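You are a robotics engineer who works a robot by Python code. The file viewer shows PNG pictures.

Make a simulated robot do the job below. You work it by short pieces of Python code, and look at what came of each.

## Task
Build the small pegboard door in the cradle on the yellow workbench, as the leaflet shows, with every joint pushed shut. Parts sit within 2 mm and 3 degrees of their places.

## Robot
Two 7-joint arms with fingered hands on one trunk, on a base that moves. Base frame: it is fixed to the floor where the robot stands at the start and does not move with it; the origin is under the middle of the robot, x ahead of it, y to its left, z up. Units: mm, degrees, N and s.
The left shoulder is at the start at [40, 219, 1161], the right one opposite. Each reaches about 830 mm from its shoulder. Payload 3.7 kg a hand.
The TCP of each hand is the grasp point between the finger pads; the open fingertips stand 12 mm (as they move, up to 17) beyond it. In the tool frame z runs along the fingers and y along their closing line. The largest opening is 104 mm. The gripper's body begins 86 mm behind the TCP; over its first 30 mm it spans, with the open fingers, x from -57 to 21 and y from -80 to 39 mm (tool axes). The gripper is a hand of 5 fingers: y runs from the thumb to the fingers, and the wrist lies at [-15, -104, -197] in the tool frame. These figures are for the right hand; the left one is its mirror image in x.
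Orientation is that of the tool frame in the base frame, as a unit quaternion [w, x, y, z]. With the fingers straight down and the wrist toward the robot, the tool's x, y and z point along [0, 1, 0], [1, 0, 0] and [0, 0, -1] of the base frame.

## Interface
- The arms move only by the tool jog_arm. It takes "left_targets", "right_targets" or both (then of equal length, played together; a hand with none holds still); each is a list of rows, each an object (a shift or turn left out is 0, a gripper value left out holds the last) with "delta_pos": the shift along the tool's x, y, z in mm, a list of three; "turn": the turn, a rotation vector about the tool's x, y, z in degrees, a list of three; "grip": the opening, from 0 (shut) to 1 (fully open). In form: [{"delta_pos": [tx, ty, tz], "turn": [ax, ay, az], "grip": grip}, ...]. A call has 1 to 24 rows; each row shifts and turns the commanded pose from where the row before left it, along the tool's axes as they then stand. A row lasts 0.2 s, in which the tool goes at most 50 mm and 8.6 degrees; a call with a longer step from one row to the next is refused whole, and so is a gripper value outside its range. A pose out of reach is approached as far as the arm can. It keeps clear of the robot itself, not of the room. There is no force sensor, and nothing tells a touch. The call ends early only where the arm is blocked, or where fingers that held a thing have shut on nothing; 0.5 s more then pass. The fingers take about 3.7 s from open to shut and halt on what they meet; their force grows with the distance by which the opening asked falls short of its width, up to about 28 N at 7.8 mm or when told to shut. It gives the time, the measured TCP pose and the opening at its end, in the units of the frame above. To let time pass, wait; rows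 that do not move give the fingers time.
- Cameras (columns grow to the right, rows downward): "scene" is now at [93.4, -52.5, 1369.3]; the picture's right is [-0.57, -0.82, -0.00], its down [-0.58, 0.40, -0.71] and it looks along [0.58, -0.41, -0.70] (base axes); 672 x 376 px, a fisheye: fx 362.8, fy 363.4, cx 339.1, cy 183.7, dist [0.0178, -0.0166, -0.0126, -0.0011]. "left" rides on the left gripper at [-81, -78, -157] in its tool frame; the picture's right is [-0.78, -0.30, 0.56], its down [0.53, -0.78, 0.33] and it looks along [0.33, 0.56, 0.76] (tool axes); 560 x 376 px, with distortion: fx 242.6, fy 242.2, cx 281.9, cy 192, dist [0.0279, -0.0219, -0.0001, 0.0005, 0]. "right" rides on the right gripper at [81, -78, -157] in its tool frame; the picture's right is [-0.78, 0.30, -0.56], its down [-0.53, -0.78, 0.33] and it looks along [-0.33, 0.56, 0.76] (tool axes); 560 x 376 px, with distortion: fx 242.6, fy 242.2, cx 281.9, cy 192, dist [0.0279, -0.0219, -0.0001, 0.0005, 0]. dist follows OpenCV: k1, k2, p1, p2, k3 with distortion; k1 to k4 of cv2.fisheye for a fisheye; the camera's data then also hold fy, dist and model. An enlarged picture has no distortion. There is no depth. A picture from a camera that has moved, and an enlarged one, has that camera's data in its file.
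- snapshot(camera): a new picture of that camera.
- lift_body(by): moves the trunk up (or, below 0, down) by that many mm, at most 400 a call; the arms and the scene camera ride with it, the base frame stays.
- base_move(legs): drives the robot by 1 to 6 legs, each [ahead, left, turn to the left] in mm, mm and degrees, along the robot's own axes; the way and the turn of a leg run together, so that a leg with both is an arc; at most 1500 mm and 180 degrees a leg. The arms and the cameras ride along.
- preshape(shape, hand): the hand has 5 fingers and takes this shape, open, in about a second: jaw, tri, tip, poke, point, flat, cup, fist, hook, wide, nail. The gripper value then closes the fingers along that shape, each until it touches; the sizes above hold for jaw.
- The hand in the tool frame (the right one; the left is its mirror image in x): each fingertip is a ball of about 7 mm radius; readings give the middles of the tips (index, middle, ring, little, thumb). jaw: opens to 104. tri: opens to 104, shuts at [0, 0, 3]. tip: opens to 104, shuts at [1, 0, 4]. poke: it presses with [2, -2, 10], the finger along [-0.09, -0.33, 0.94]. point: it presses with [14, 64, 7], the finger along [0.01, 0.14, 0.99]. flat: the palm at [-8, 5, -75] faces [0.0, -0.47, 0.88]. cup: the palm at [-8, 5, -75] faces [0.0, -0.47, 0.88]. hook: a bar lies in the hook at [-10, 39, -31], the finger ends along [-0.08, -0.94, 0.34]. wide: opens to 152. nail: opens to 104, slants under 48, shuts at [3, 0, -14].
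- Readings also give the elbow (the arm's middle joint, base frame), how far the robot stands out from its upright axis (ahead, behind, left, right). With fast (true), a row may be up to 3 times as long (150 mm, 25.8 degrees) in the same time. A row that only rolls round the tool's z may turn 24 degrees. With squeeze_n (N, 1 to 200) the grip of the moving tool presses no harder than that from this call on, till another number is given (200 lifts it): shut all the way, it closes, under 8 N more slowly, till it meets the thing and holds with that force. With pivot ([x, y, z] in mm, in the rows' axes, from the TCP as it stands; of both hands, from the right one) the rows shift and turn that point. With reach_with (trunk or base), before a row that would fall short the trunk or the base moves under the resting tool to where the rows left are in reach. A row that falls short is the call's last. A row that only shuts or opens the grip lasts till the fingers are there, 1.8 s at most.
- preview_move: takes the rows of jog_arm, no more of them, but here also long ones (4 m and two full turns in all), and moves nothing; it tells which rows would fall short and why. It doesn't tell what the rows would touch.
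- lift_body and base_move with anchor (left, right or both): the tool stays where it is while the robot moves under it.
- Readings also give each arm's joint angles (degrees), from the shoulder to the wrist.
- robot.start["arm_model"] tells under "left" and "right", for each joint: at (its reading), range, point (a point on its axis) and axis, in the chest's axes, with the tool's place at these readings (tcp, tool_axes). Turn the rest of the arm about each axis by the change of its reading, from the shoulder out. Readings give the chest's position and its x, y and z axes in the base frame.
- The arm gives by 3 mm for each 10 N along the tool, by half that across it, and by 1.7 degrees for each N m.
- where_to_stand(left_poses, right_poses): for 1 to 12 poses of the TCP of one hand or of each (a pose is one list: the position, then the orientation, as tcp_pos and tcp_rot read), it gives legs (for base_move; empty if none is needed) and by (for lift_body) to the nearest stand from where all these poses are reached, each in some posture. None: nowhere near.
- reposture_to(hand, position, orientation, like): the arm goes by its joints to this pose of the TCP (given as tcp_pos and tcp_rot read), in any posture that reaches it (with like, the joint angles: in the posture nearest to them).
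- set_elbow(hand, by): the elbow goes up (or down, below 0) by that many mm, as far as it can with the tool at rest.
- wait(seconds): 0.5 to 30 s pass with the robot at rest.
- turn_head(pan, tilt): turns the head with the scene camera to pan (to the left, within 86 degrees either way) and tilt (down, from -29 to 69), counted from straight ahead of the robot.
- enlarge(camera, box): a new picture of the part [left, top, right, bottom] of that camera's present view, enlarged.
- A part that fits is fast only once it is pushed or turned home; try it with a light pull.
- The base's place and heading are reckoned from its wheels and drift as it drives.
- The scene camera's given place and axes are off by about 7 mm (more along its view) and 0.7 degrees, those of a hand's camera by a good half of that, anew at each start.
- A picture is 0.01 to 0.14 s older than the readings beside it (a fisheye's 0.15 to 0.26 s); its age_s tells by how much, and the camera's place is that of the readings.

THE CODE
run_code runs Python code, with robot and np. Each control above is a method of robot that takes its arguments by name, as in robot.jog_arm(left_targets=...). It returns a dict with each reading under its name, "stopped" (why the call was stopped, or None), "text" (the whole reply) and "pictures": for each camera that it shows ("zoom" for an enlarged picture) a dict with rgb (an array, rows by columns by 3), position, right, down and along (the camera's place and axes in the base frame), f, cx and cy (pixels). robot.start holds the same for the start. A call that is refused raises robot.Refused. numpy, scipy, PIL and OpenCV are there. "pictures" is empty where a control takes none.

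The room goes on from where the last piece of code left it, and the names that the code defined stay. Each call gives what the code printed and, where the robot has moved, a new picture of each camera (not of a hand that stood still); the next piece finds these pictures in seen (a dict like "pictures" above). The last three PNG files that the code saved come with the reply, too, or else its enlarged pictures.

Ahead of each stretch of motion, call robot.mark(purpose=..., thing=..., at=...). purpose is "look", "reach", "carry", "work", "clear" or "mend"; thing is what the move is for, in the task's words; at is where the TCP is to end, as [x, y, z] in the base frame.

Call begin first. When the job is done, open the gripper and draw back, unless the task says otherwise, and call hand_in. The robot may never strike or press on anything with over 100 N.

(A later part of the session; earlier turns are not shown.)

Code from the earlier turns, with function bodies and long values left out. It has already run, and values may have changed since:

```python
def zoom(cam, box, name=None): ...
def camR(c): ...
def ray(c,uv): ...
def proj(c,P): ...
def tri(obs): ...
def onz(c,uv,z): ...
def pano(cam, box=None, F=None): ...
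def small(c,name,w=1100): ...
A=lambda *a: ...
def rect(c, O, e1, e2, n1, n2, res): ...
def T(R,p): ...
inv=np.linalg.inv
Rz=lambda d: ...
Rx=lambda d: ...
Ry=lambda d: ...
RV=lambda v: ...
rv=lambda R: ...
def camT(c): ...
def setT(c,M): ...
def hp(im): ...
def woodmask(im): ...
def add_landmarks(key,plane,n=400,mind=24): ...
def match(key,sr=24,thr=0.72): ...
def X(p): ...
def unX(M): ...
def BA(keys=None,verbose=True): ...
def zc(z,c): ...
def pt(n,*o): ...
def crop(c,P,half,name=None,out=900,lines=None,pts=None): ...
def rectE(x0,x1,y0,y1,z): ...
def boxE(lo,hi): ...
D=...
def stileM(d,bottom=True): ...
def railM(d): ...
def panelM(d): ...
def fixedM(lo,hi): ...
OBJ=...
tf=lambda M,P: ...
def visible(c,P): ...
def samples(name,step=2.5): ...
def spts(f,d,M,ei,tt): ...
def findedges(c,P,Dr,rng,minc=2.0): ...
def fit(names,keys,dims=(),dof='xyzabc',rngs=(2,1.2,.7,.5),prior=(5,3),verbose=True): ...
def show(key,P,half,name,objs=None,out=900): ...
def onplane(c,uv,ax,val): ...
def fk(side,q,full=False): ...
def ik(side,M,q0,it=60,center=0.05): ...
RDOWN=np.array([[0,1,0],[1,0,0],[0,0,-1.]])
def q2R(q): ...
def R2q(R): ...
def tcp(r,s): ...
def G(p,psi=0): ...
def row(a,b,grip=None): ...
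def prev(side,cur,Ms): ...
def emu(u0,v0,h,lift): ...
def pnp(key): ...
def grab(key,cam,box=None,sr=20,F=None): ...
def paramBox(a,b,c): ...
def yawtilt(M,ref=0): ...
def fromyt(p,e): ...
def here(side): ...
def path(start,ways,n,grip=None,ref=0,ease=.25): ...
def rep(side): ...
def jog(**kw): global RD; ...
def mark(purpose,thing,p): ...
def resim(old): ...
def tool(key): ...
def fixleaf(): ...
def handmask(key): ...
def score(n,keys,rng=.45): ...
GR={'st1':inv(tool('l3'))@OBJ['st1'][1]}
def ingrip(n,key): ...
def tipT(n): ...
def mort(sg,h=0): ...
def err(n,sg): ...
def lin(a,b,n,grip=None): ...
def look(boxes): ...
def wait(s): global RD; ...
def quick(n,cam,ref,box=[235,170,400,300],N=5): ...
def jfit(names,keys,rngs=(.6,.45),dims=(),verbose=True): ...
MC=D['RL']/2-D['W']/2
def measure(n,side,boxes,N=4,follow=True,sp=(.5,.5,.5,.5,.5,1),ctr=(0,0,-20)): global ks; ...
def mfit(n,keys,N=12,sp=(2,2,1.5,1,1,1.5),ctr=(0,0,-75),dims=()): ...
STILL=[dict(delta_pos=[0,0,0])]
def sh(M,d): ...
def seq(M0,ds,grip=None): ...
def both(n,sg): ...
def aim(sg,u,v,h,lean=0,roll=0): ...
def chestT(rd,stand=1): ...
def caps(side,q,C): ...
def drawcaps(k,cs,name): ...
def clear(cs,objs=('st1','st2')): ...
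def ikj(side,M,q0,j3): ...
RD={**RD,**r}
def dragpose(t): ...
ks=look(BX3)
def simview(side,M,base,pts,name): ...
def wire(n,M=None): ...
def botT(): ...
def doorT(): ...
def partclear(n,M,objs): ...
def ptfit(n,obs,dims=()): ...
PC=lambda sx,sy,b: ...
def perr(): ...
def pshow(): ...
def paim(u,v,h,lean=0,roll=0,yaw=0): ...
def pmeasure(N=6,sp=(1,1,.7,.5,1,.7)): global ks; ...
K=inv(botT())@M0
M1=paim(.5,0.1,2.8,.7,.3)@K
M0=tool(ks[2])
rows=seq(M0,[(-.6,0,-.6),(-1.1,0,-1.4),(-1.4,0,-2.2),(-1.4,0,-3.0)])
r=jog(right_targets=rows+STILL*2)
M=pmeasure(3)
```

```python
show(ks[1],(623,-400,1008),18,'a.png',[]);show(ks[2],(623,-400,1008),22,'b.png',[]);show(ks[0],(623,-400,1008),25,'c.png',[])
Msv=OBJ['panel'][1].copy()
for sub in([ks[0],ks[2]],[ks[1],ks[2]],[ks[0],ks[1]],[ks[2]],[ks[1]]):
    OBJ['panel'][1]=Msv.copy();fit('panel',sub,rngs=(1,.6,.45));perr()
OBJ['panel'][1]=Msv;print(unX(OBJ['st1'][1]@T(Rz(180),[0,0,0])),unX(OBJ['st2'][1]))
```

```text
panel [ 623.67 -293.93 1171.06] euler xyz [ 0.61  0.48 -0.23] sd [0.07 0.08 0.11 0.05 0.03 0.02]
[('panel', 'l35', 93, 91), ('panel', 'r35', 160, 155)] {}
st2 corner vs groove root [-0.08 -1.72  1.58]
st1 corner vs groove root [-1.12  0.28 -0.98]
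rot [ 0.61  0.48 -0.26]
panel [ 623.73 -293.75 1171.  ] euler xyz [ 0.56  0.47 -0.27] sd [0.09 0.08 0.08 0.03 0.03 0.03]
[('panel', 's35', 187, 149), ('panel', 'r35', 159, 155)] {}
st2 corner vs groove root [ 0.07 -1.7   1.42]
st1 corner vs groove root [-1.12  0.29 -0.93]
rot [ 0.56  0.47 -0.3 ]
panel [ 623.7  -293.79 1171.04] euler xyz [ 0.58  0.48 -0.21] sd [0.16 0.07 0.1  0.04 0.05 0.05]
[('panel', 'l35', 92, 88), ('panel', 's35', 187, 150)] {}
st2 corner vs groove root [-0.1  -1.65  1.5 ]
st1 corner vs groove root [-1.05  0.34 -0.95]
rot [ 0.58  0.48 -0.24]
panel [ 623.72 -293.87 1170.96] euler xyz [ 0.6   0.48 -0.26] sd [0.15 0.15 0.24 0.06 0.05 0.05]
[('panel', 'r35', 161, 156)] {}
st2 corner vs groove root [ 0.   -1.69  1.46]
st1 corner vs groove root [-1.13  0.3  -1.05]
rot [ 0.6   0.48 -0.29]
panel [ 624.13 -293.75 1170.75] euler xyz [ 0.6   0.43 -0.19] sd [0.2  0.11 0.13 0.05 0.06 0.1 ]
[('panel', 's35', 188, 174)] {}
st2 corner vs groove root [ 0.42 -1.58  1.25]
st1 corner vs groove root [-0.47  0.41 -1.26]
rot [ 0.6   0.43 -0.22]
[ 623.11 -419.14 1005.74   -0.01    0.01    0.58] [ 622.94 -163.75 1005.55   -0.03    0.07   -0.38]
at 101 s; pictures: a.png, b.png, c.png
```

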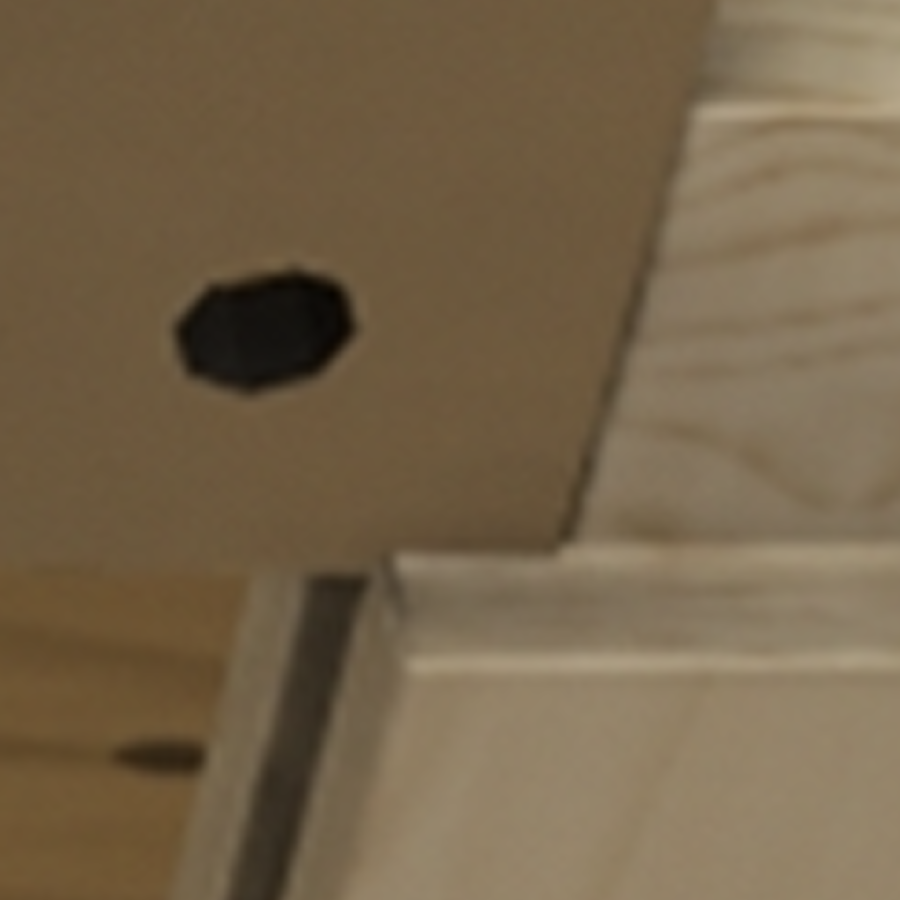

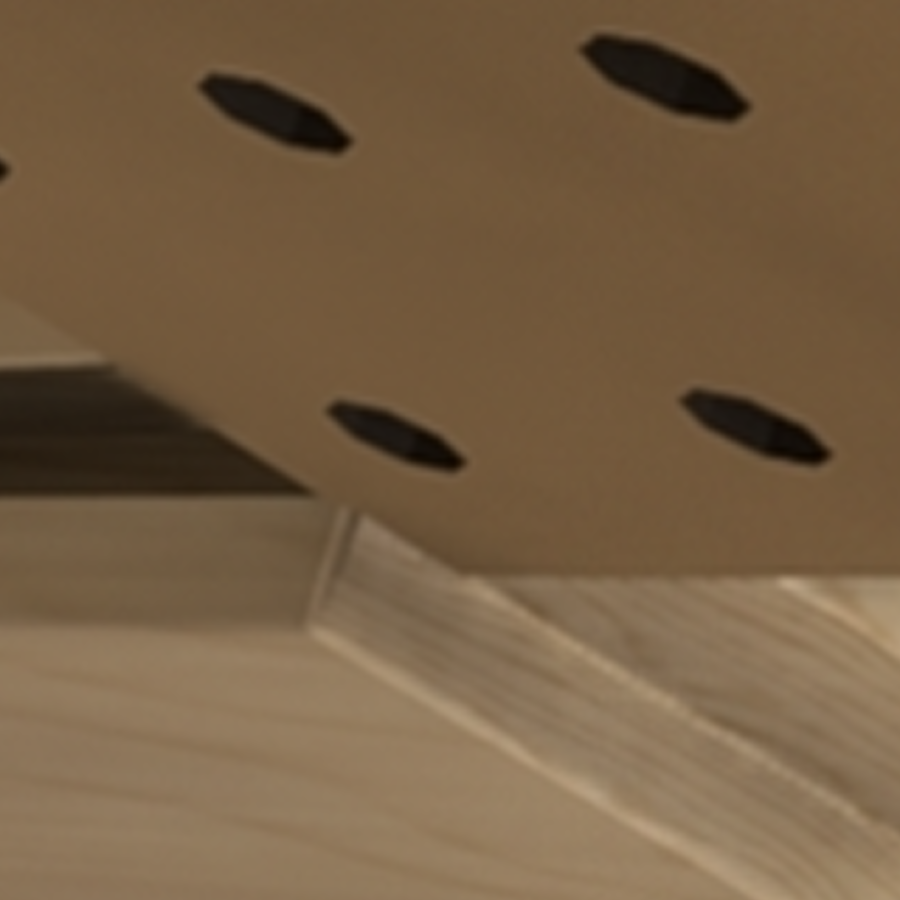

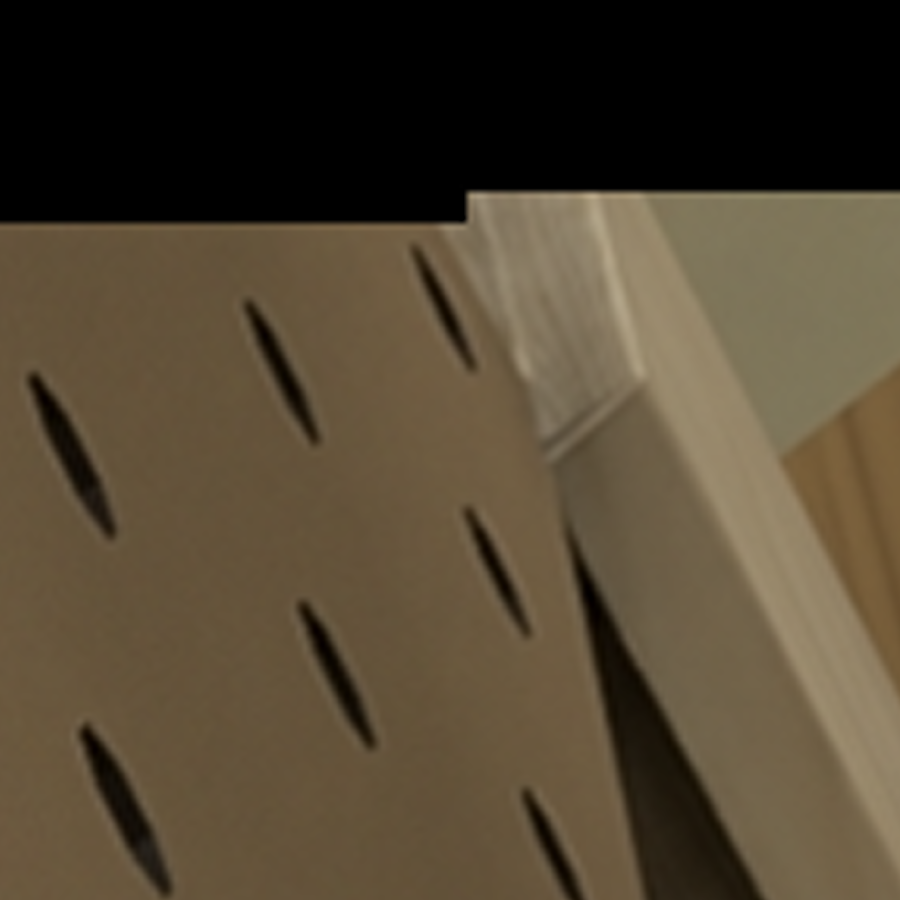

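```python
M0=tool(ks[2]);K=inv(botT())@M0;Ma=sh(M0,(.6,.5,-1.5));Mb=sh(M0,(.6,.6,-4.5));M1=paim(0,0,-15,.1,.1)@K
mark('work','slide the panel down the grooves',M1[:3,3]-A(0,0,142))
r=jog(right_targets=lin(M0,Ma,1)+lin(Ma,Mb,1)+lin(Mb,M1,2)+STILL*2);print(r['right_fingertips'])
M=pmeasure(3);print(unX(inv(M1)@M));pshow();print(unX(OBJ['st1'][1]@T(Rz(180),[0,0,0])),unX(OBJ['st2'][1]))
```

```text
t 102.5 stopped None chest [67.2, -291.1, 1206.5] ["right joints allow a turn about the tool's z of"]
right [ 625.35 -291.8  1124.83] [ 5.51 -1.97  0.03] gap 2.6 q [94.3, 24.9, -73.3, 108.1, 61.0, -96.5, 72.0] elbow [ 472. -595. 1233.]
[[5.1, 4.8, 4.0], [-10.8, 3.8, 3.4], [-27.3, 3.0, -0.5], [-41.8, 3.1, -12.0], [-0.1, -12.1, 2.7]]
l36 {'bench': 280, 'leaf': 29} (309, 0.094) shift vs reading [-0.43  0.75 -1.74 -0.07  0.07 -0.03]
s36 {'bench': 342, 'leaf': 50} (392, 0.1) shift vs reading [-0.09  0.17  0.19 -0.01  0.01 -0.01]
r36 {'bench': 151, 'leaf': 73} (224, 0.08) shift vs reading [-1.32 -0.29 -1.18  0.06 -0.03 -0.09]
scores [209, 209, 209, 209, 209, 209, 209, 209, 108, 37]
top [ 692.06   -1.17 1065.81] euler xyz [171.68 -12.09 -68.54] sd [0.05 0.07 0.06 0.04 0.09 0.02]
[('top', 'l36', 122, 118), ('top', 's36', 121, 106)] {}
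in tool [ 6.13 -0.25 25.24] yaw,about v,about u [ -2.46   4.78 167.29]
scores [299, 299, 299, 299, 299, 299, 299, 299, 299, 299, 133, 100]
panel [ 622.04 -291.25 1155.56] euler xyz [-0.31 -0.19 -0.02] sd [0.07 0.08 0.07 0.03 0.03 0.02]
[('panel', 'l36', 89, 86), ('panel', 's36', 178, 131), ('panel', 'r36', 130, 117)] {}
joint [('panel', 'l36', 89, 85), ('panel', 's36', 180, 128), ('panel', 'r36', 128, 116), ('st1', 'l36', 196, 174), ('st1', 's36', 281, 243), ('st1', 'r36', 256, 210), ('st2', 'l36', 107, 68), ('st2', 's36', 281, 240), ('st2', 'r36', 262, 214), ('rail', 'l36', 73, 63), ('rail', 's36', 158, 149), ('rail', 'r36', 154, 147)]
in tool [ -0.18  -1.47 -29.69] yaw,about v,about u [-5.5   1.74 -0.1 ]
st2 corner vs groove root [ -0.32  -1.54 -15.64]
st1 corner vs groove root [ -0.42   0.38 -14.75]
rot [-0.27 -0.18 -0.02]
[-0.24 -0.65  0.7  -0.04 -0.05 -0.25]
[ 623.16 -419.11 1005.65   -0.02    0.04    0.56] [ 622.97 -163.78 1005.49   -0.02    0.08   -0.29]
at 103 s; pictures: scene, right, a.png, b.png, c.png
```

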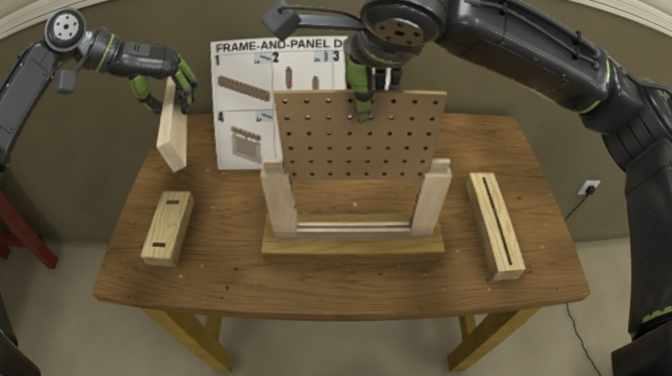

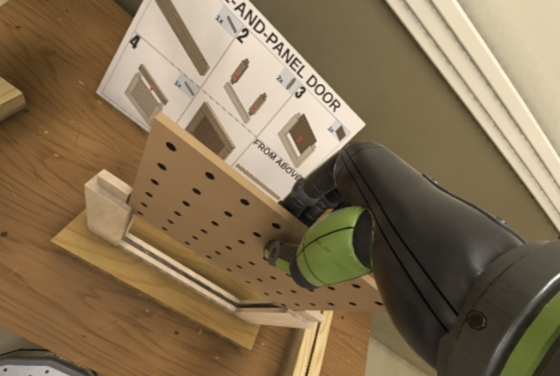

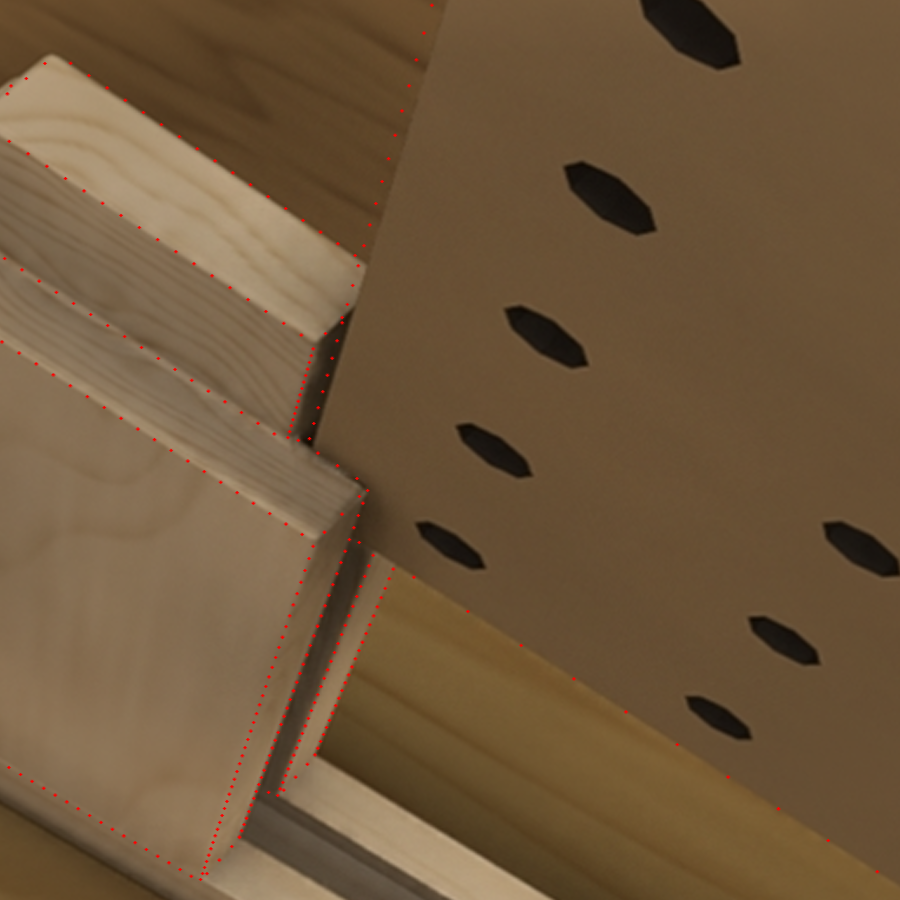

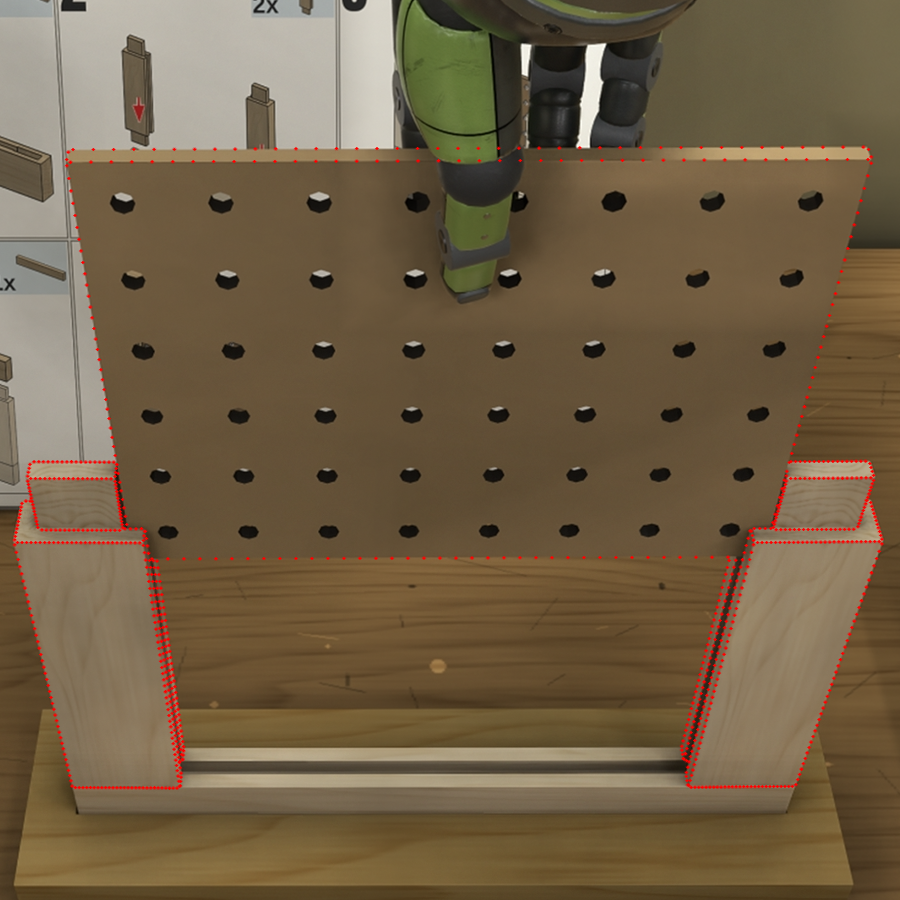

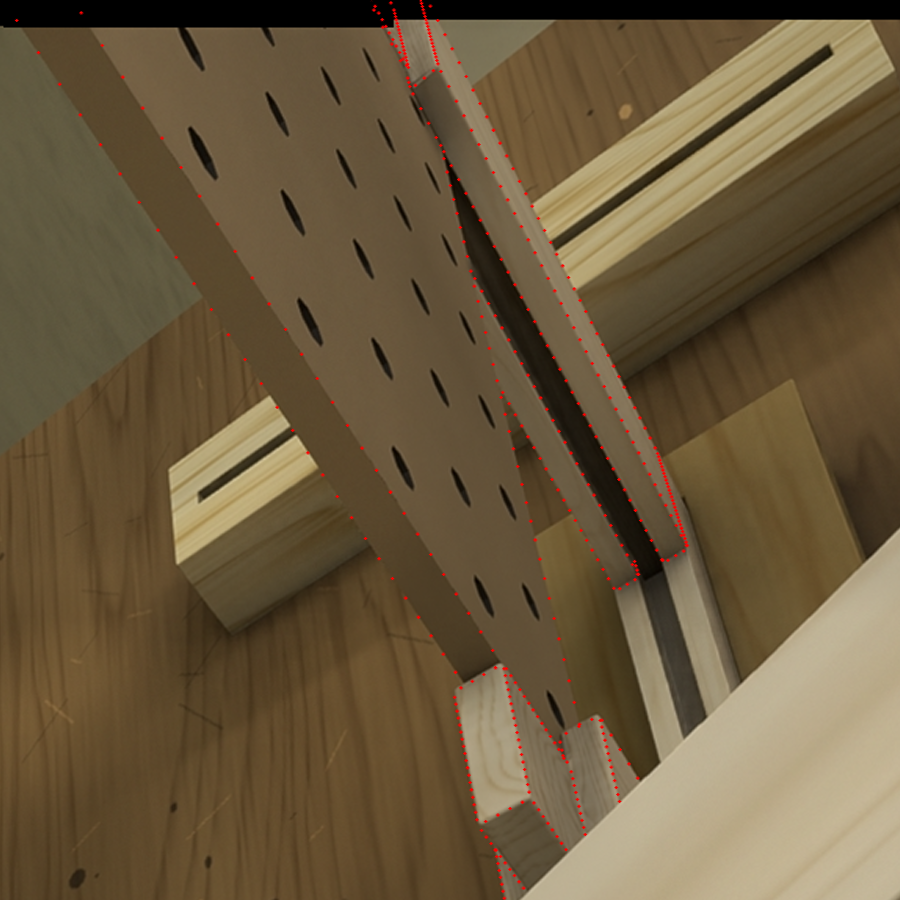

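```python
M0=tool(ks[2]);M1=sh(M0,(.8,.2,-128))
r=jog(right_targets=path(M0,[M1],10)+STILL*2);print(r['right_fingertips'])
M=pmeasure(6);print(unX(inv(M1)@M));print(unX(OBJ['st1'][1]@T(Rz(180),[0,0,0])),unX(OBJ['st2'][1]),unX(OBJ['rail'][1]),unX(botT()))
show(ks[1],(623,-291,940),170,'b.png',['panel','st1','st2','rail']);
```

```text
max step 15.6 0.0
t 105.0 stopped None chest [67.1, -291.0, 1206.3] ["right joints allow a turn about the tool's z of"]
right [ 625.89 -290.71  996.23] [ 5.6  -1.81  0.  ] gap 2.3 q [82.1, 26.9, -83.9, 111.5, 46.0, -86.9, 78.2] elbow [ 464. -603. 1171.]
[[5.1, 4.8, 4.0], [-10.8, 3.8, 3.4], [-28.4, 3.1, 0.0], [-41.8, 3.1, -12.0], [-0.1, -12.1, 2.7]]
l37 {'bench': 273, 'leaf': 29} (302, 0.097) shift vs reading [-0.43  0.66 -1.69 -0.08  0.07 -0.02]
s37 {'bench': 294, 'leaf': 77} (371, 0.102) shift vs reading [ 0.25  0.18  0.21 -0.01  0.    0.  ]
r37 {'bench': 69, 'leaf': 52} (121, 0.068) shift vs reading [-0.76 -0.31  0.7  -0.02 -0.04 -0.02]
scores [219, 219, 219, 219, 219, 219, 219, 219, 219, 84]
top [ 691.66   -0.86 1065.13] euler xyz [172.08 -10.87 -68.24] sd [0.05 0.07 0.06 0.04 0.09 0.02]
[('top', 'l37', 121, 120), ('top', 's37', 124, 113)] {}
in tool [ 5.84 -0.59 25.63] yaw,about v,about u [ -2.95   3.6  167.7 ]
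scores [272, 272, 272, 272, 272, 272, 272, 272, 270, 269, 222, 222, 216, 205, 73]
panel [ 624.11 -291.4  1026.29] euler xyz [0.11 0.35 0.15] sd [0.06 0.13 0.09 0.06 0.02 0.03]
[('panel', 'l37', 99, 92), ('panel', 's37', 118, 111), ('panel', 'r37', 94, 89)] {}
joint [('panel', 'l37', 79, 74), ('panel', 's37', 119, 108), ('panel', 'r37', 92, 87), ('st1', 'l37', 87, 55), ('st1', 's37', 221, 194), ('st1', 'r37', 156, 107), ('st2', 'l37', 105, 65), ('st2', 's37', 219, 194), ('st2', 'r37', 216, 192), ('rail', 'l37', 54, 42), ('rail', 's37', 92, 80), ('rail', 'r37', 92, 89)]
in tool [ -1.39  -0.99 -29.24] yaw,about v,about u [-5.33  2.18  0.38]
st2 corner vs groove root [  -0.67   -0.47 -144.15]
st1 corner vs groove root [  -0.68    1.26 -145.11]
rot [ 0.16  0.33 -0.  ]
[ 0.74  0.64  0.81  0.04 -0.    0.02]
[ 624.17 -418.92 1005.98   -0.1     0.31    0.17] [ 623.42 -163.78 1005.61   -0.03    0.19    0.03] [ 623.09 -291.42  855.68   -0.05   -0.57    0.02] [ 623.1  -290.96  861.16    0.16    0.33    0.18]
at 105 s; pictures: scene, right, b.png
```

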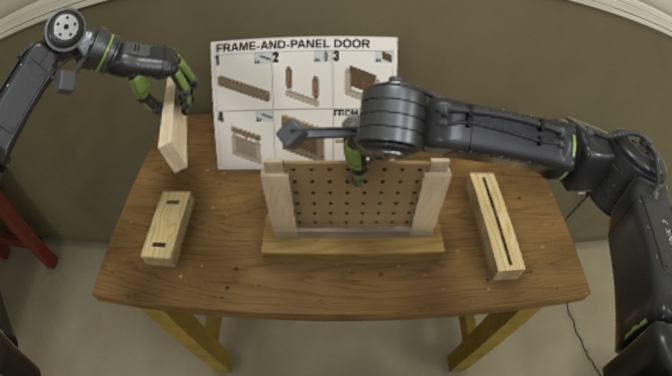

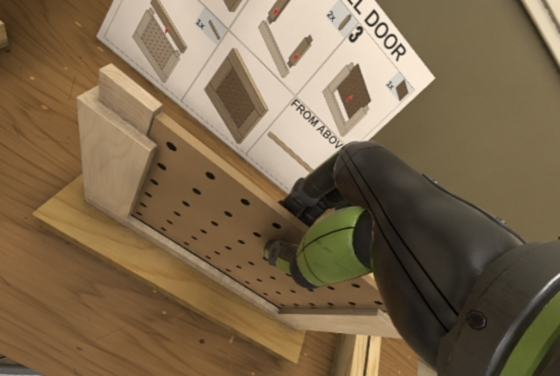

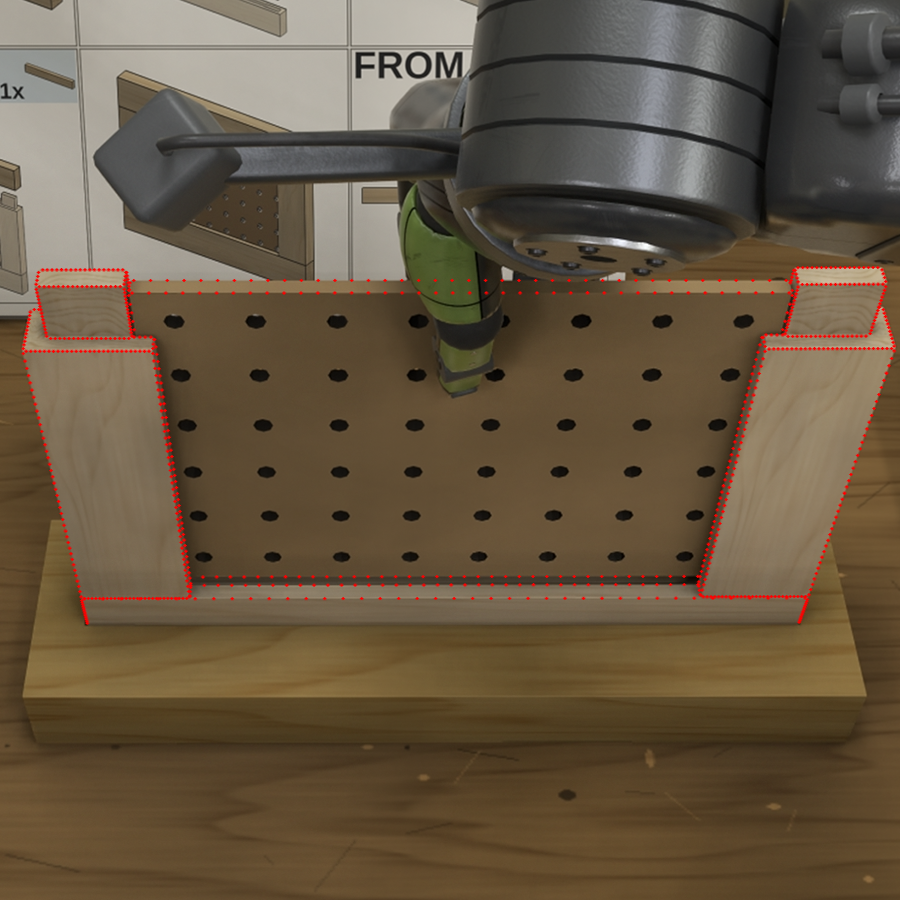

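```python
M0=tool(ks[2])
r=jog(right_targets=seq(M0,[(-.6,-.2,-4),(-.8,-.3,-8),(-.8,-.3,-12),(-.8,-.3,-15),(-.8,-.3,-17.5)])+STILL*2);print(r['right_fingertips'])
GR['panel']=T(np.eye(3),(0,0,-1))@GR['panel']
M=pmeasure(6);print(M[:3,3]-M0[:3,3]);print(unX(OBJ['st1'][1]@T(Rz(180),[0,0,0])),unX(OBJ['st2'][1]),unX(OBJ['rail'][1]),unX(botT()))
show(ks[1],(623,-291,940),170,'b.png',['panel','st1','st2','rail']);
```

```text
t 106.5 stopped None chest [66.2, -291.5, 1206.4] ["right joints allow a turn about the tool's z of"]
right [ 626.47 -289.74  982.63] [ 5.44 -2.13  0.05] gap 2.3 q [80.4, 26.9, -84.8, 111.2, 43.9, -85.8, 78.6] elbow [ 462. -603. 1158.]
[[5.1, 4.8, 4.0], [-10.8, 3.8, 3.4], [-28.4, 3.1, 0.0], [-41.8, 3.1, -12.0], [-0.1, -12.1, 2.7]]
l38 {'bench': 276, 'leaf': 30} (306, 0.09) shift vs reading [-0.4   0.56 -1.82 -0.08  0.07 -0.03]
s38 {'bench': 287, 'leaf': 79} (366, 0.1) shift vs reading [ 0.19  0.25  0.18 -0.01  0.   -0.  ]
r38 {'bench': 63, 'leaf': 45} (108, 0.076) shift vs reading [ 0.35  0.39 -0.3  -0.07 -0.05 -0.11]
scores [211, 211, 193, 101, 92, 81, 40, 40, 27, 26]
top [ 691.23   -1.76 1064.94] euler xyz [170.54 -11.52 -70.38] sd [0.06 0.06 0.06 0.03 0.09 0.02]
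[('top', 'l38', 123, 117), ('top', 's38', 121, 105)] {}
in tool [ 5.38 -0.06 26.22] yaw,about v,about u [ -0.65   3.98 165.73]
scores [167, 167, 167, 167, 167, 167, 167, 162, 162, 162, 161, 161, 140, 61, 48]
panel [ 624.41 -290.93 1012.48] euler xyz [ 0.01 -0.    0.2 ] sd [0.06 0.14 0.11 0.09 0.09 0.06]
[('panel', 'l38', 75, 69), ('panel', 's38', 68, 63), ('panel', 'r38', 50, 47)] {}
joint [('panel', 'l38', 77, 69), ('panel', 's38', 69, 60), ('panel', 'r38', 49, 46), ('st1', 'l38', 61, 27), ('st1', 's38', 204, 180), ('st1', 'r38', 130, 77), ('st2', 'l38', 102, 73), ('st2', 's38', 224, 193), ('st2', 'r38', 224, 197), ('rail', 'l38', 54, 43), ('rail', 's38', 91, 88), ('rail', 'r38', 92, 89)]
in tool [ -1.21  -0.57 -29.5 ] yaw,about v,about u [-5.31  1.99  0.11]
st2 corner vs groove root [   0.35   -0.69 -158.04]
st1 corner vs groove root [   0.9     1.06 -158.85]
rot [-0.01 -0.02  0.14]
[ -0.05   0.33 -14.06]
[ 623.95 -418.71 1006.26   -0.11    0.23    0.19] [ 623.65 -163.55 1005.36   -0.07    0.32    0.07] [ 622.91 -291.24  855.96   -0.13   -1.25    0.02] [ 624.41 -290.95  847.36   -0.01   -0.02    0.2 ]
at 107 s; pictures: scene, right, b.png
```

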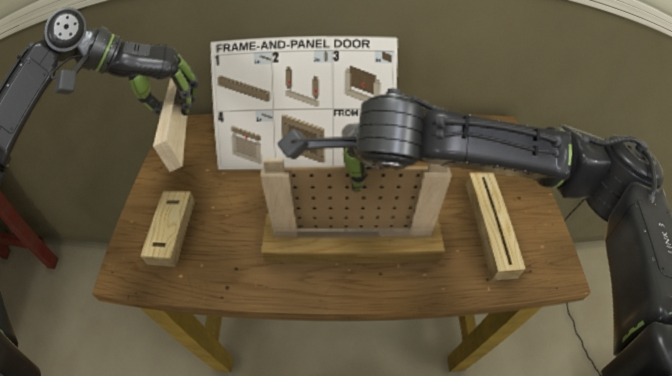

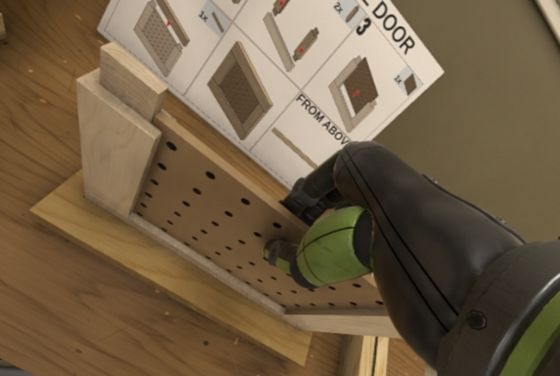

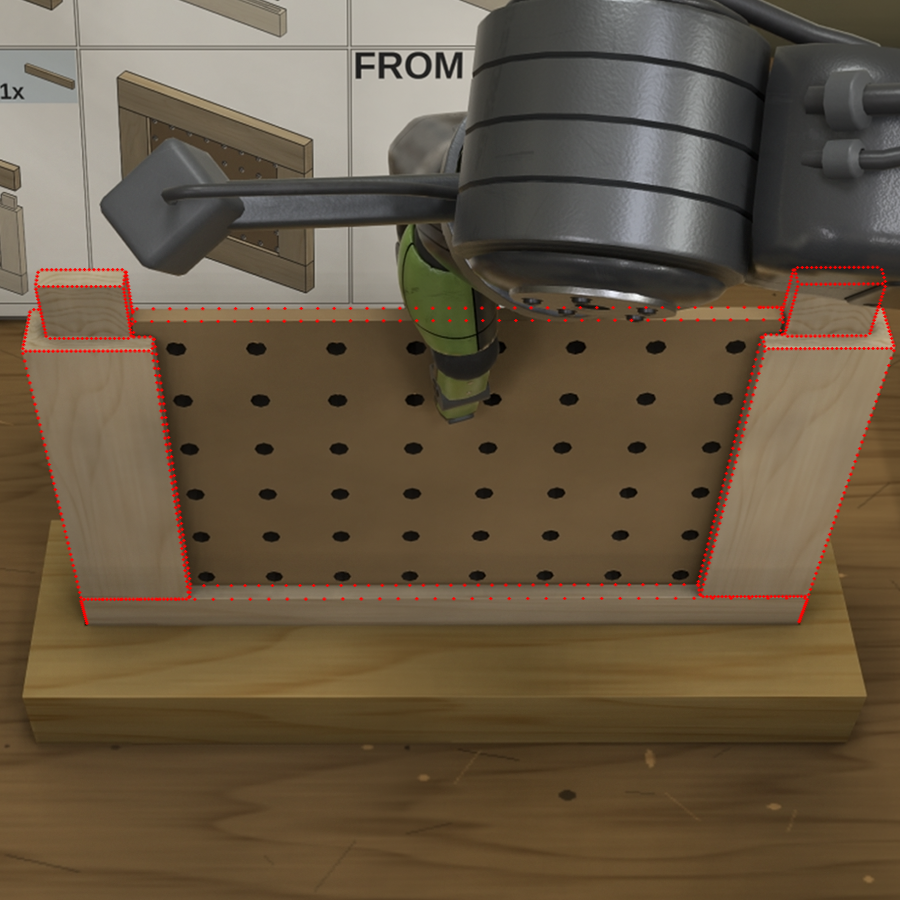

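```python
pts=wire('st1')+wire('st2')+wire('rail')+wire('top',T(Rx(180),(623,-291,1040)))
MO=T(Rz(65)@Ry(-14)@Rx(-3)@RDOWN,(695,-555,1090))
simview('right',MO,robot.start['pictures']['right'],pts,'a.png')
M0=tool(ks[2]);print(prev('right',M0,[sh(M0,(0,0,70)),MO])['text'].split('\n')[0])
Mtop=T(Rx(180),(623.3,-291.4,1040))@inv(GR['top']);print(Mtop[:3,3],yawtilt(Mtop))
print(tf(inv(OBJ['top'][1]@T(Rx(180),[0,0,0]))@tool(ks[0]),RD['left_fingertips']))
```

```text
cam [ 568.78 -619.75 1217.16]
every row is in reach
[ 624.89 -303.1  1064.02] [-1.62  3.69 14.35]
[[ 14.92 -18.01  17.83]
 [ 15.9   -0.16  21.82]
 [ 15.07  14.58  30.51]
 [ 15.79  26.29  46.08]
 [-15.29 -10.62  21.84]]
at 107 s; pictures: scene, a.png
```

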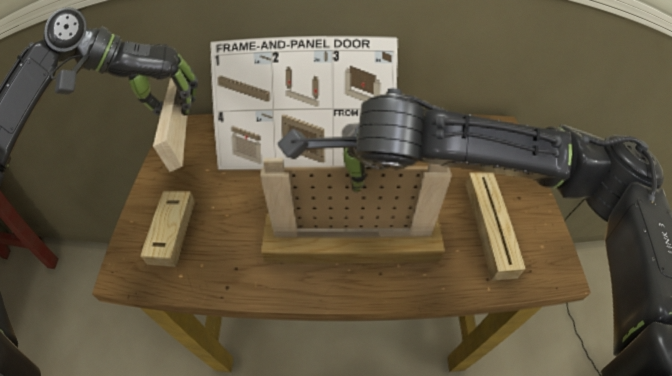

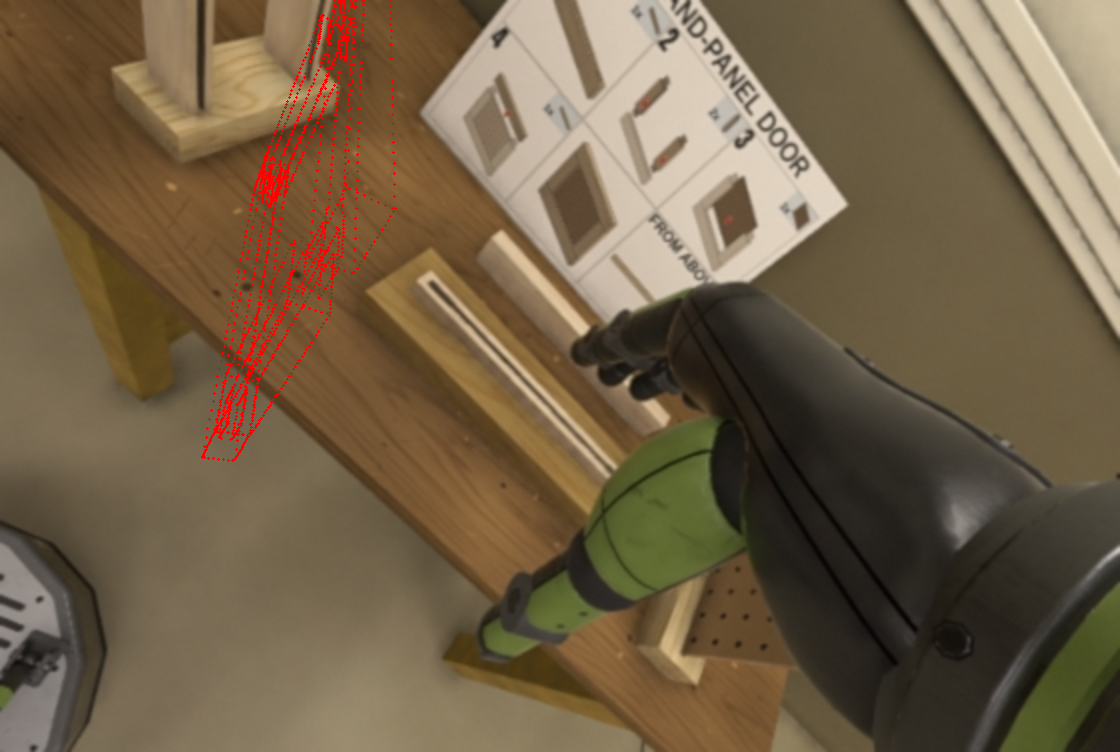

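```python
MO=T(Rz(72)@Ry(-18)@Rx(-3)@RDOWN,(690,-555,1100))
M0=tool(ks[2]);Ma=sh(M0,(0,0,3.3))
mark('clear','pegboard panel',MO[:3,3])
rows=lin(M0,Ma,1)+[dict(grip=.27)]+path(Ma,[sh(M0,(0,0,55)),T(Rz(20)@Ry(-4)@RDOWN,(638,-350,1085)),MO],15,ease=.2)
assert robot.preview_move(right_targets=rows)['text'].startswith('every')
r=jog(right_targets=rows)
BX6=dict(left=[150,0,560,376],scene=[60,40,560,310],right=[0,0,460,376])
ks=look(BX6);OBJ['top'][1]=tool(ks[0])@GR['top'];mfit('top',ks[:2],N=6,sp=(.5,.5,.5,1.5,1,1),ctr=(0,0,-20));ingrip('top',ks[0])
jfit(['panel','st1','st2','rail'],ks,rngs=(1.2,.8,.6,.45))
def state():
    for n,R in(('rail',np.eye(3)),('st1',Rz(180)),('st2',np.eye(3)),('panel',np.eye(3)),('top',Rx(180))): print(n,unX(OBJ[n][1]@T(R,[0,0,0])))
state()
show(ks[2],(623,-330,1000),130,'a.png',['panel','st1','st2','rail']);show(ks[0],(620,-60,1080),120,'b.png',['top','st1','st2']);
```

```text
max step 34.6 6.2
t 111.4 stopped None chest [66.6, -293.0, 1207.3] ["right joints allow a turn about the tool's z of"]
right [ 691.53 -557.7  1096.38] [72.75 -8.15 16.42] gap 26.8 q [75.6, 56.5, -55.8, 69.7, 121.3, -77.6, -61.6] elbow [ 359. -736. 1172.]
l39 {'bench': 291, 'leaf': 29} (320, 0.106) shift vs reading [ 0.53  0.25 -0.7   0.04 -0.02  0.03]
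s39 {'bench': 373, 'leaf': 93} (466, 0.116) shift vs reading [ 0.06  0.21  0.31 -0.    0.01  0.01]
r39 {'bench': 282, 'leaf': 70} (352, 0.091) shift vs reading [-0.82  0.68  0.39 -0.13 -0.11  0.01]
scores [225, 225, 225, 225, 225, 138, 78, 55, 40, 39, 38, 37, 37]
top [ 690.58   -2.94 1064.67] euler xyz [168.57 -10.82 -67.29] sd [0.07 0.05 0.05 0.03 0.11 0.02]
[('top', 'l39', 138, 136), ('top', 's39', 127, 104)] {}
in tool [ 4.63 -0.38 26.69] yaw,about v,about u [ -3.66   3.96 164.33]
joint [('panel', 'l39', 107, 87), ('panel', 's39', 86, 82), ('panel', 'r39', 101, 84), ('st1', 'l39', 172, 107), ('st1', 's39', 228, 189), ('st1', 'r39', 225, 150), ('st2', 'l39', 73, 46), ('st2', 's39', 226, 181), ('st2', 'r39', 222, 155), ('rail', 'l39', 43, 33), ('rail', 's39', 91, 87), ('rail', 'r39', 93, 81)]
rail [ 622.92 -291.3   855.86    0.     -0.53    0.04]
st1 [ 623.3  -418.93 1005.6    -0.04    0.03    0.05]
st2 [ 622.97 -163.46 1005.6     0.     -0.06    0.4 ]
panel [ 623.03 -291.15 1012.72    0.03   -0.76    0.15]
top [ 690.58   -2.94 1064.67  -16.41   -2.83  -67.93]
at 111 s; pictures: scene, right, a.png, b.png
```

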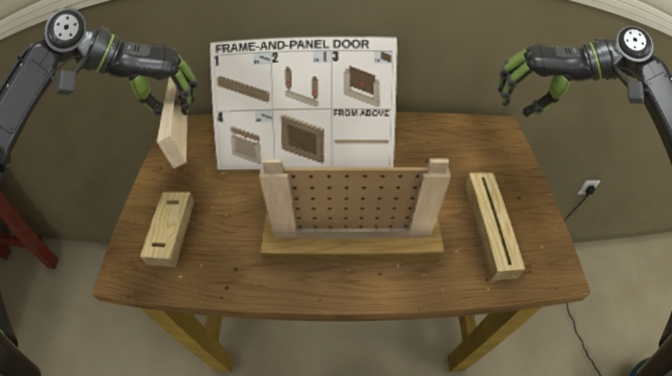

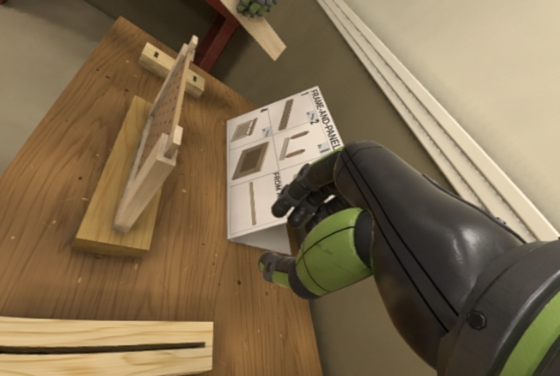

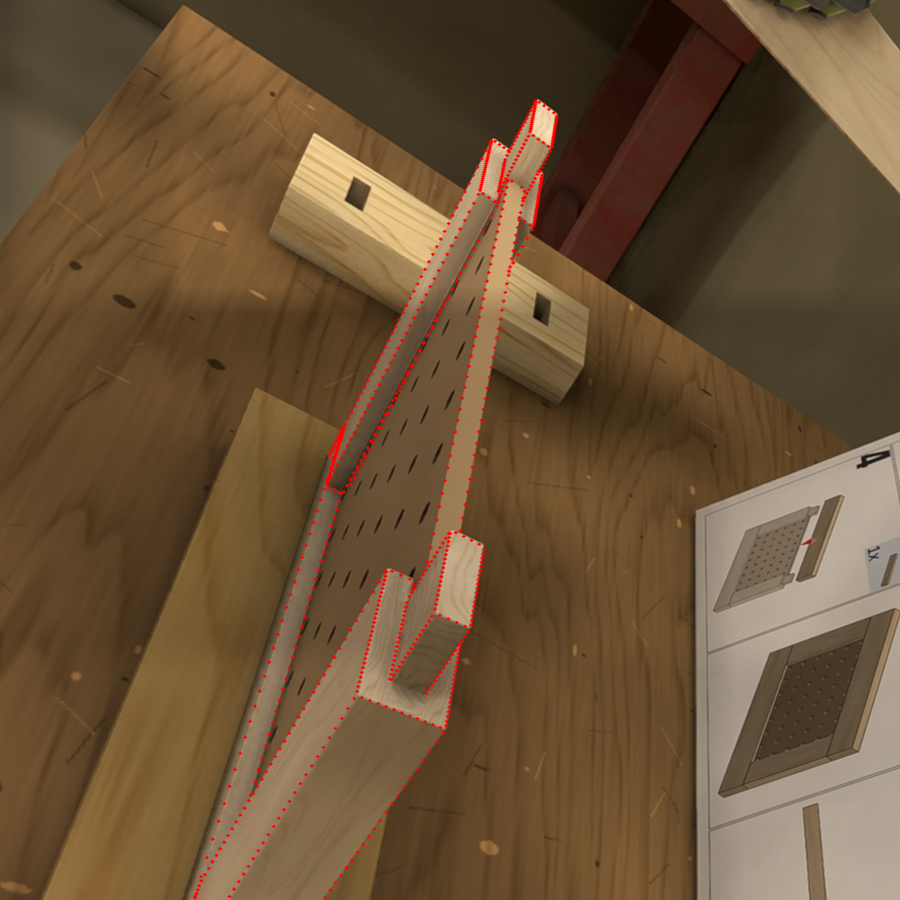

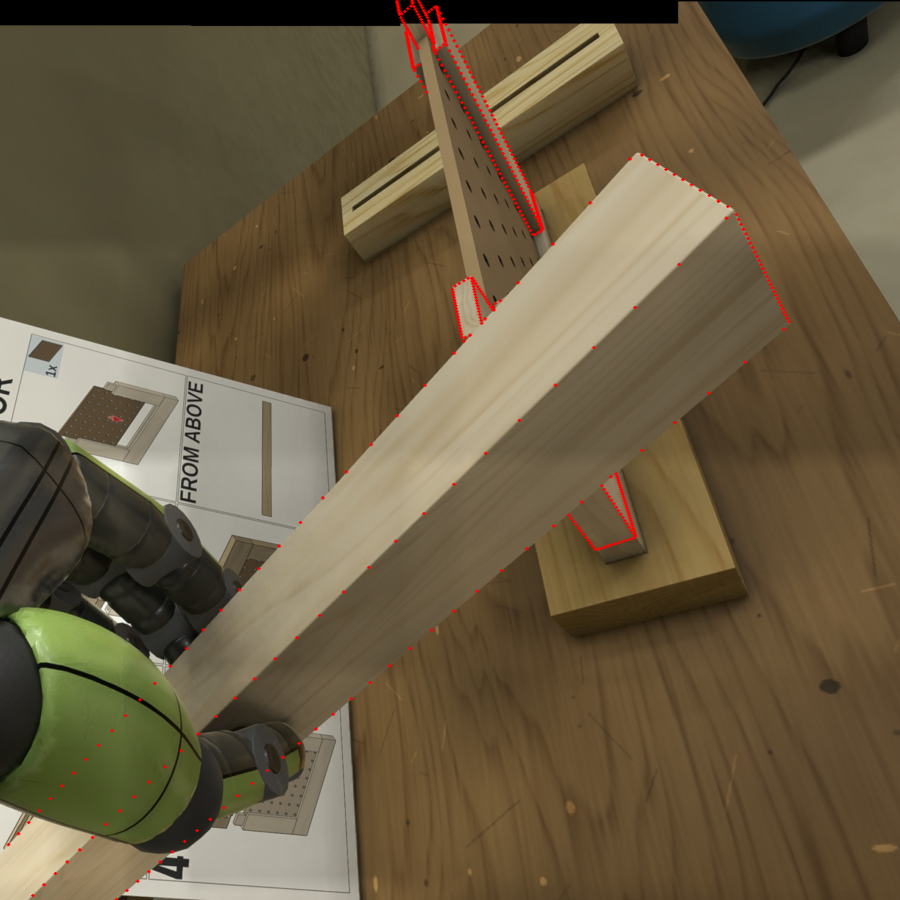

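```python
OBJ['panel'][1][:3,:3]=Rz(.15);OBJ['rail'][1][:3,:3]=Rz(.04)
def tenT():
    a=tf(OBJ['st2'][1],A(0,0,D['tl']));b=tf(OBJ['st1'][1],A(0,0,D['tl']));d=a-b
    return T(Rz(np.degrees(np.arctan2(-d[0],d[1]))),(a+b)/2)
def taim(u,v,h,lean=0,roll=0,yaw=0): return tenT()@T(Rz(yaw)@Ry(lean)@Rx(roll),(u,v,h))@T(Rx(180),(0,0,0))
def terr():
    for n,s in(('st2',-1),('st1',1)): print(n,'mortise vs tenon top',tf(OBJ['top'][1],A(0,s*MC,0))-tf(OBJ[n][1],A(0,0,D['tl'])))
    print('rot',rv(inv(tenT())@OBJ['top'][1]@T(Rx(180),(0,0,0))))
def tmeasure(N=6,sp=(.7,.7,.7,1,1,1)):
    global ks
    ks=look(BX6);OBJ['top'][1]=tool(ks[0])@GR['top']
    mfit('top',ks,N=N,sp=sp,ctr=(0,0,-20));jfit(['top','st1','st2'],ks,rngs=(1.2,.8,.6,.45));ingrip('top',ks[0]);terr();return tool(ks[0])
def tshow(): show(ks[2],(623,-350,1040),80,'a.png',['top','st1','st2']);show(ks[1],(623,-291,1030),175,'b.png',['top','st1','st2']);show(ks[0],(623,-400,1040),70,'c.png',['top','st1','st2'])
M0=tool(ks[0]);K=inv(GR['top']);M1=taim(0,0,16,0,.5)@K
rows=path(M0,[taim(38,175,52,-4,-3,-42)@K,taim(8,40,42,0,0,-8)@K,M1],14,ease=.22)
cur=M0;o=[]
for rw in rows: cur=cur@T(RV(rw['turn']),rw['delta_pos']);o.append(partclear('top',cur@GR['top'],['st1','st2','panel']))
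pvw=robot.preview_move(left_targets=rows+lin(M1,sh(M1,(0,0,-50)),2))['text'].split('\n')[0];print(o,pvw)
assert pvw.startswith('every') and min(o)>=12
mark('carry','top rail onto the tenons of the stiles',M1[:3,3]-A(0,0,41))
r=jog(left_targets=rows+STILL*3);print(r['left_fingertips'])
STATIC=['rail','cradle','hold','blk'];BX6=dict(left=[130,0,560,376],scene=[170,40,560,310],right=[0,0,460,376])
M=tmeasure(9);print(unX(inv(M1)@M));tshow()
```

```text
max step 29.1 6.29
[109, 95, 76, 63, 57, 54, 52, 51, 50, 48, 45, 36, 22, 15] every row is in reach
t 115.7 stopped None chest [66.4, -295.1, 1205.9] ["left joints allow a turn about the tool's z of"]
left [ 623.93 -304.66 1070.83] [-4.52  2.6  16.43] gap 13.0 q [98.0, 2.6, -86.9, 88.6, 61.8, -101.5, 71.7] elbow [ 484.  -46. 1250.]
[[-6.6, 12.6, 4.0], [10.7, 14.2, 4.0], [27.5, 12.7, -0.7], [41.5, 14.6, -12.9], [0.1, -17.2, 3.2]]
l40 {'bench': 120, 'leaf': 48} (168, 0.084) shift vs reading [-0.06  0.07  0.07  0.06 -0.01 -0.02]
s40 {'bench': 315, 'leaf': 24} (339, 0.084) shift vs reading [ 0.43  0.06  0.05 -0.02 -0.01  0.02]
r40 {'bench': 237, 'leaf': 71} (308, 0.085) shift vs reading [-0.53  1.29  0.03 -0.   -0.03 -0.01]
scores [337, 337, 337, 337, 337, 337, 336, 194, 179, 128, 120, 110, 102, 100, 92, 84, 65, 62]
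top [ 623.2  -291.5  1047.68] euler xyz [-179.3     1.     -2.05] sd [0.05 0.06 0.06 0.03 0.08 0.02]
[('top', 'l40', 129, 129), ('top', 's40', 127, 113), ('top', 'r40', 147, 124)] {}
joint [('top', 'l40', 132, 126), ('top', 's40', 123, 113), ('top', 'r40', 147, 115), ('st1', 'l40', 142, 121), ('st1', 's40', 212, 183), ('st1', 'r40', 190, 151), ('st2', 'l40', 195, 131), ('st2', 's40', 212, 175), ('st2', 'r40', 130, 99), ('rail', 'l40', 90, 80), ('rail', 's40', 87, 74), ('rail', 'r40', 87, 74)]
in tool [ 5.21 -0.34 26.64] yaw,about v,about u [ -1.64   2.78 164.39]
st2 mortise vs tenon top [ 4.79 -0.19 18.44]
st1 mortise vs tenon top [-4.65 -0.2  15.31]
rot [ 0.71  0.97 -2.11]
[-0.64 -0.08 -0.87 -0.24  0.12  0.07]
at 116 s; pictures: scene, left, a.png, b.png, c.png
```

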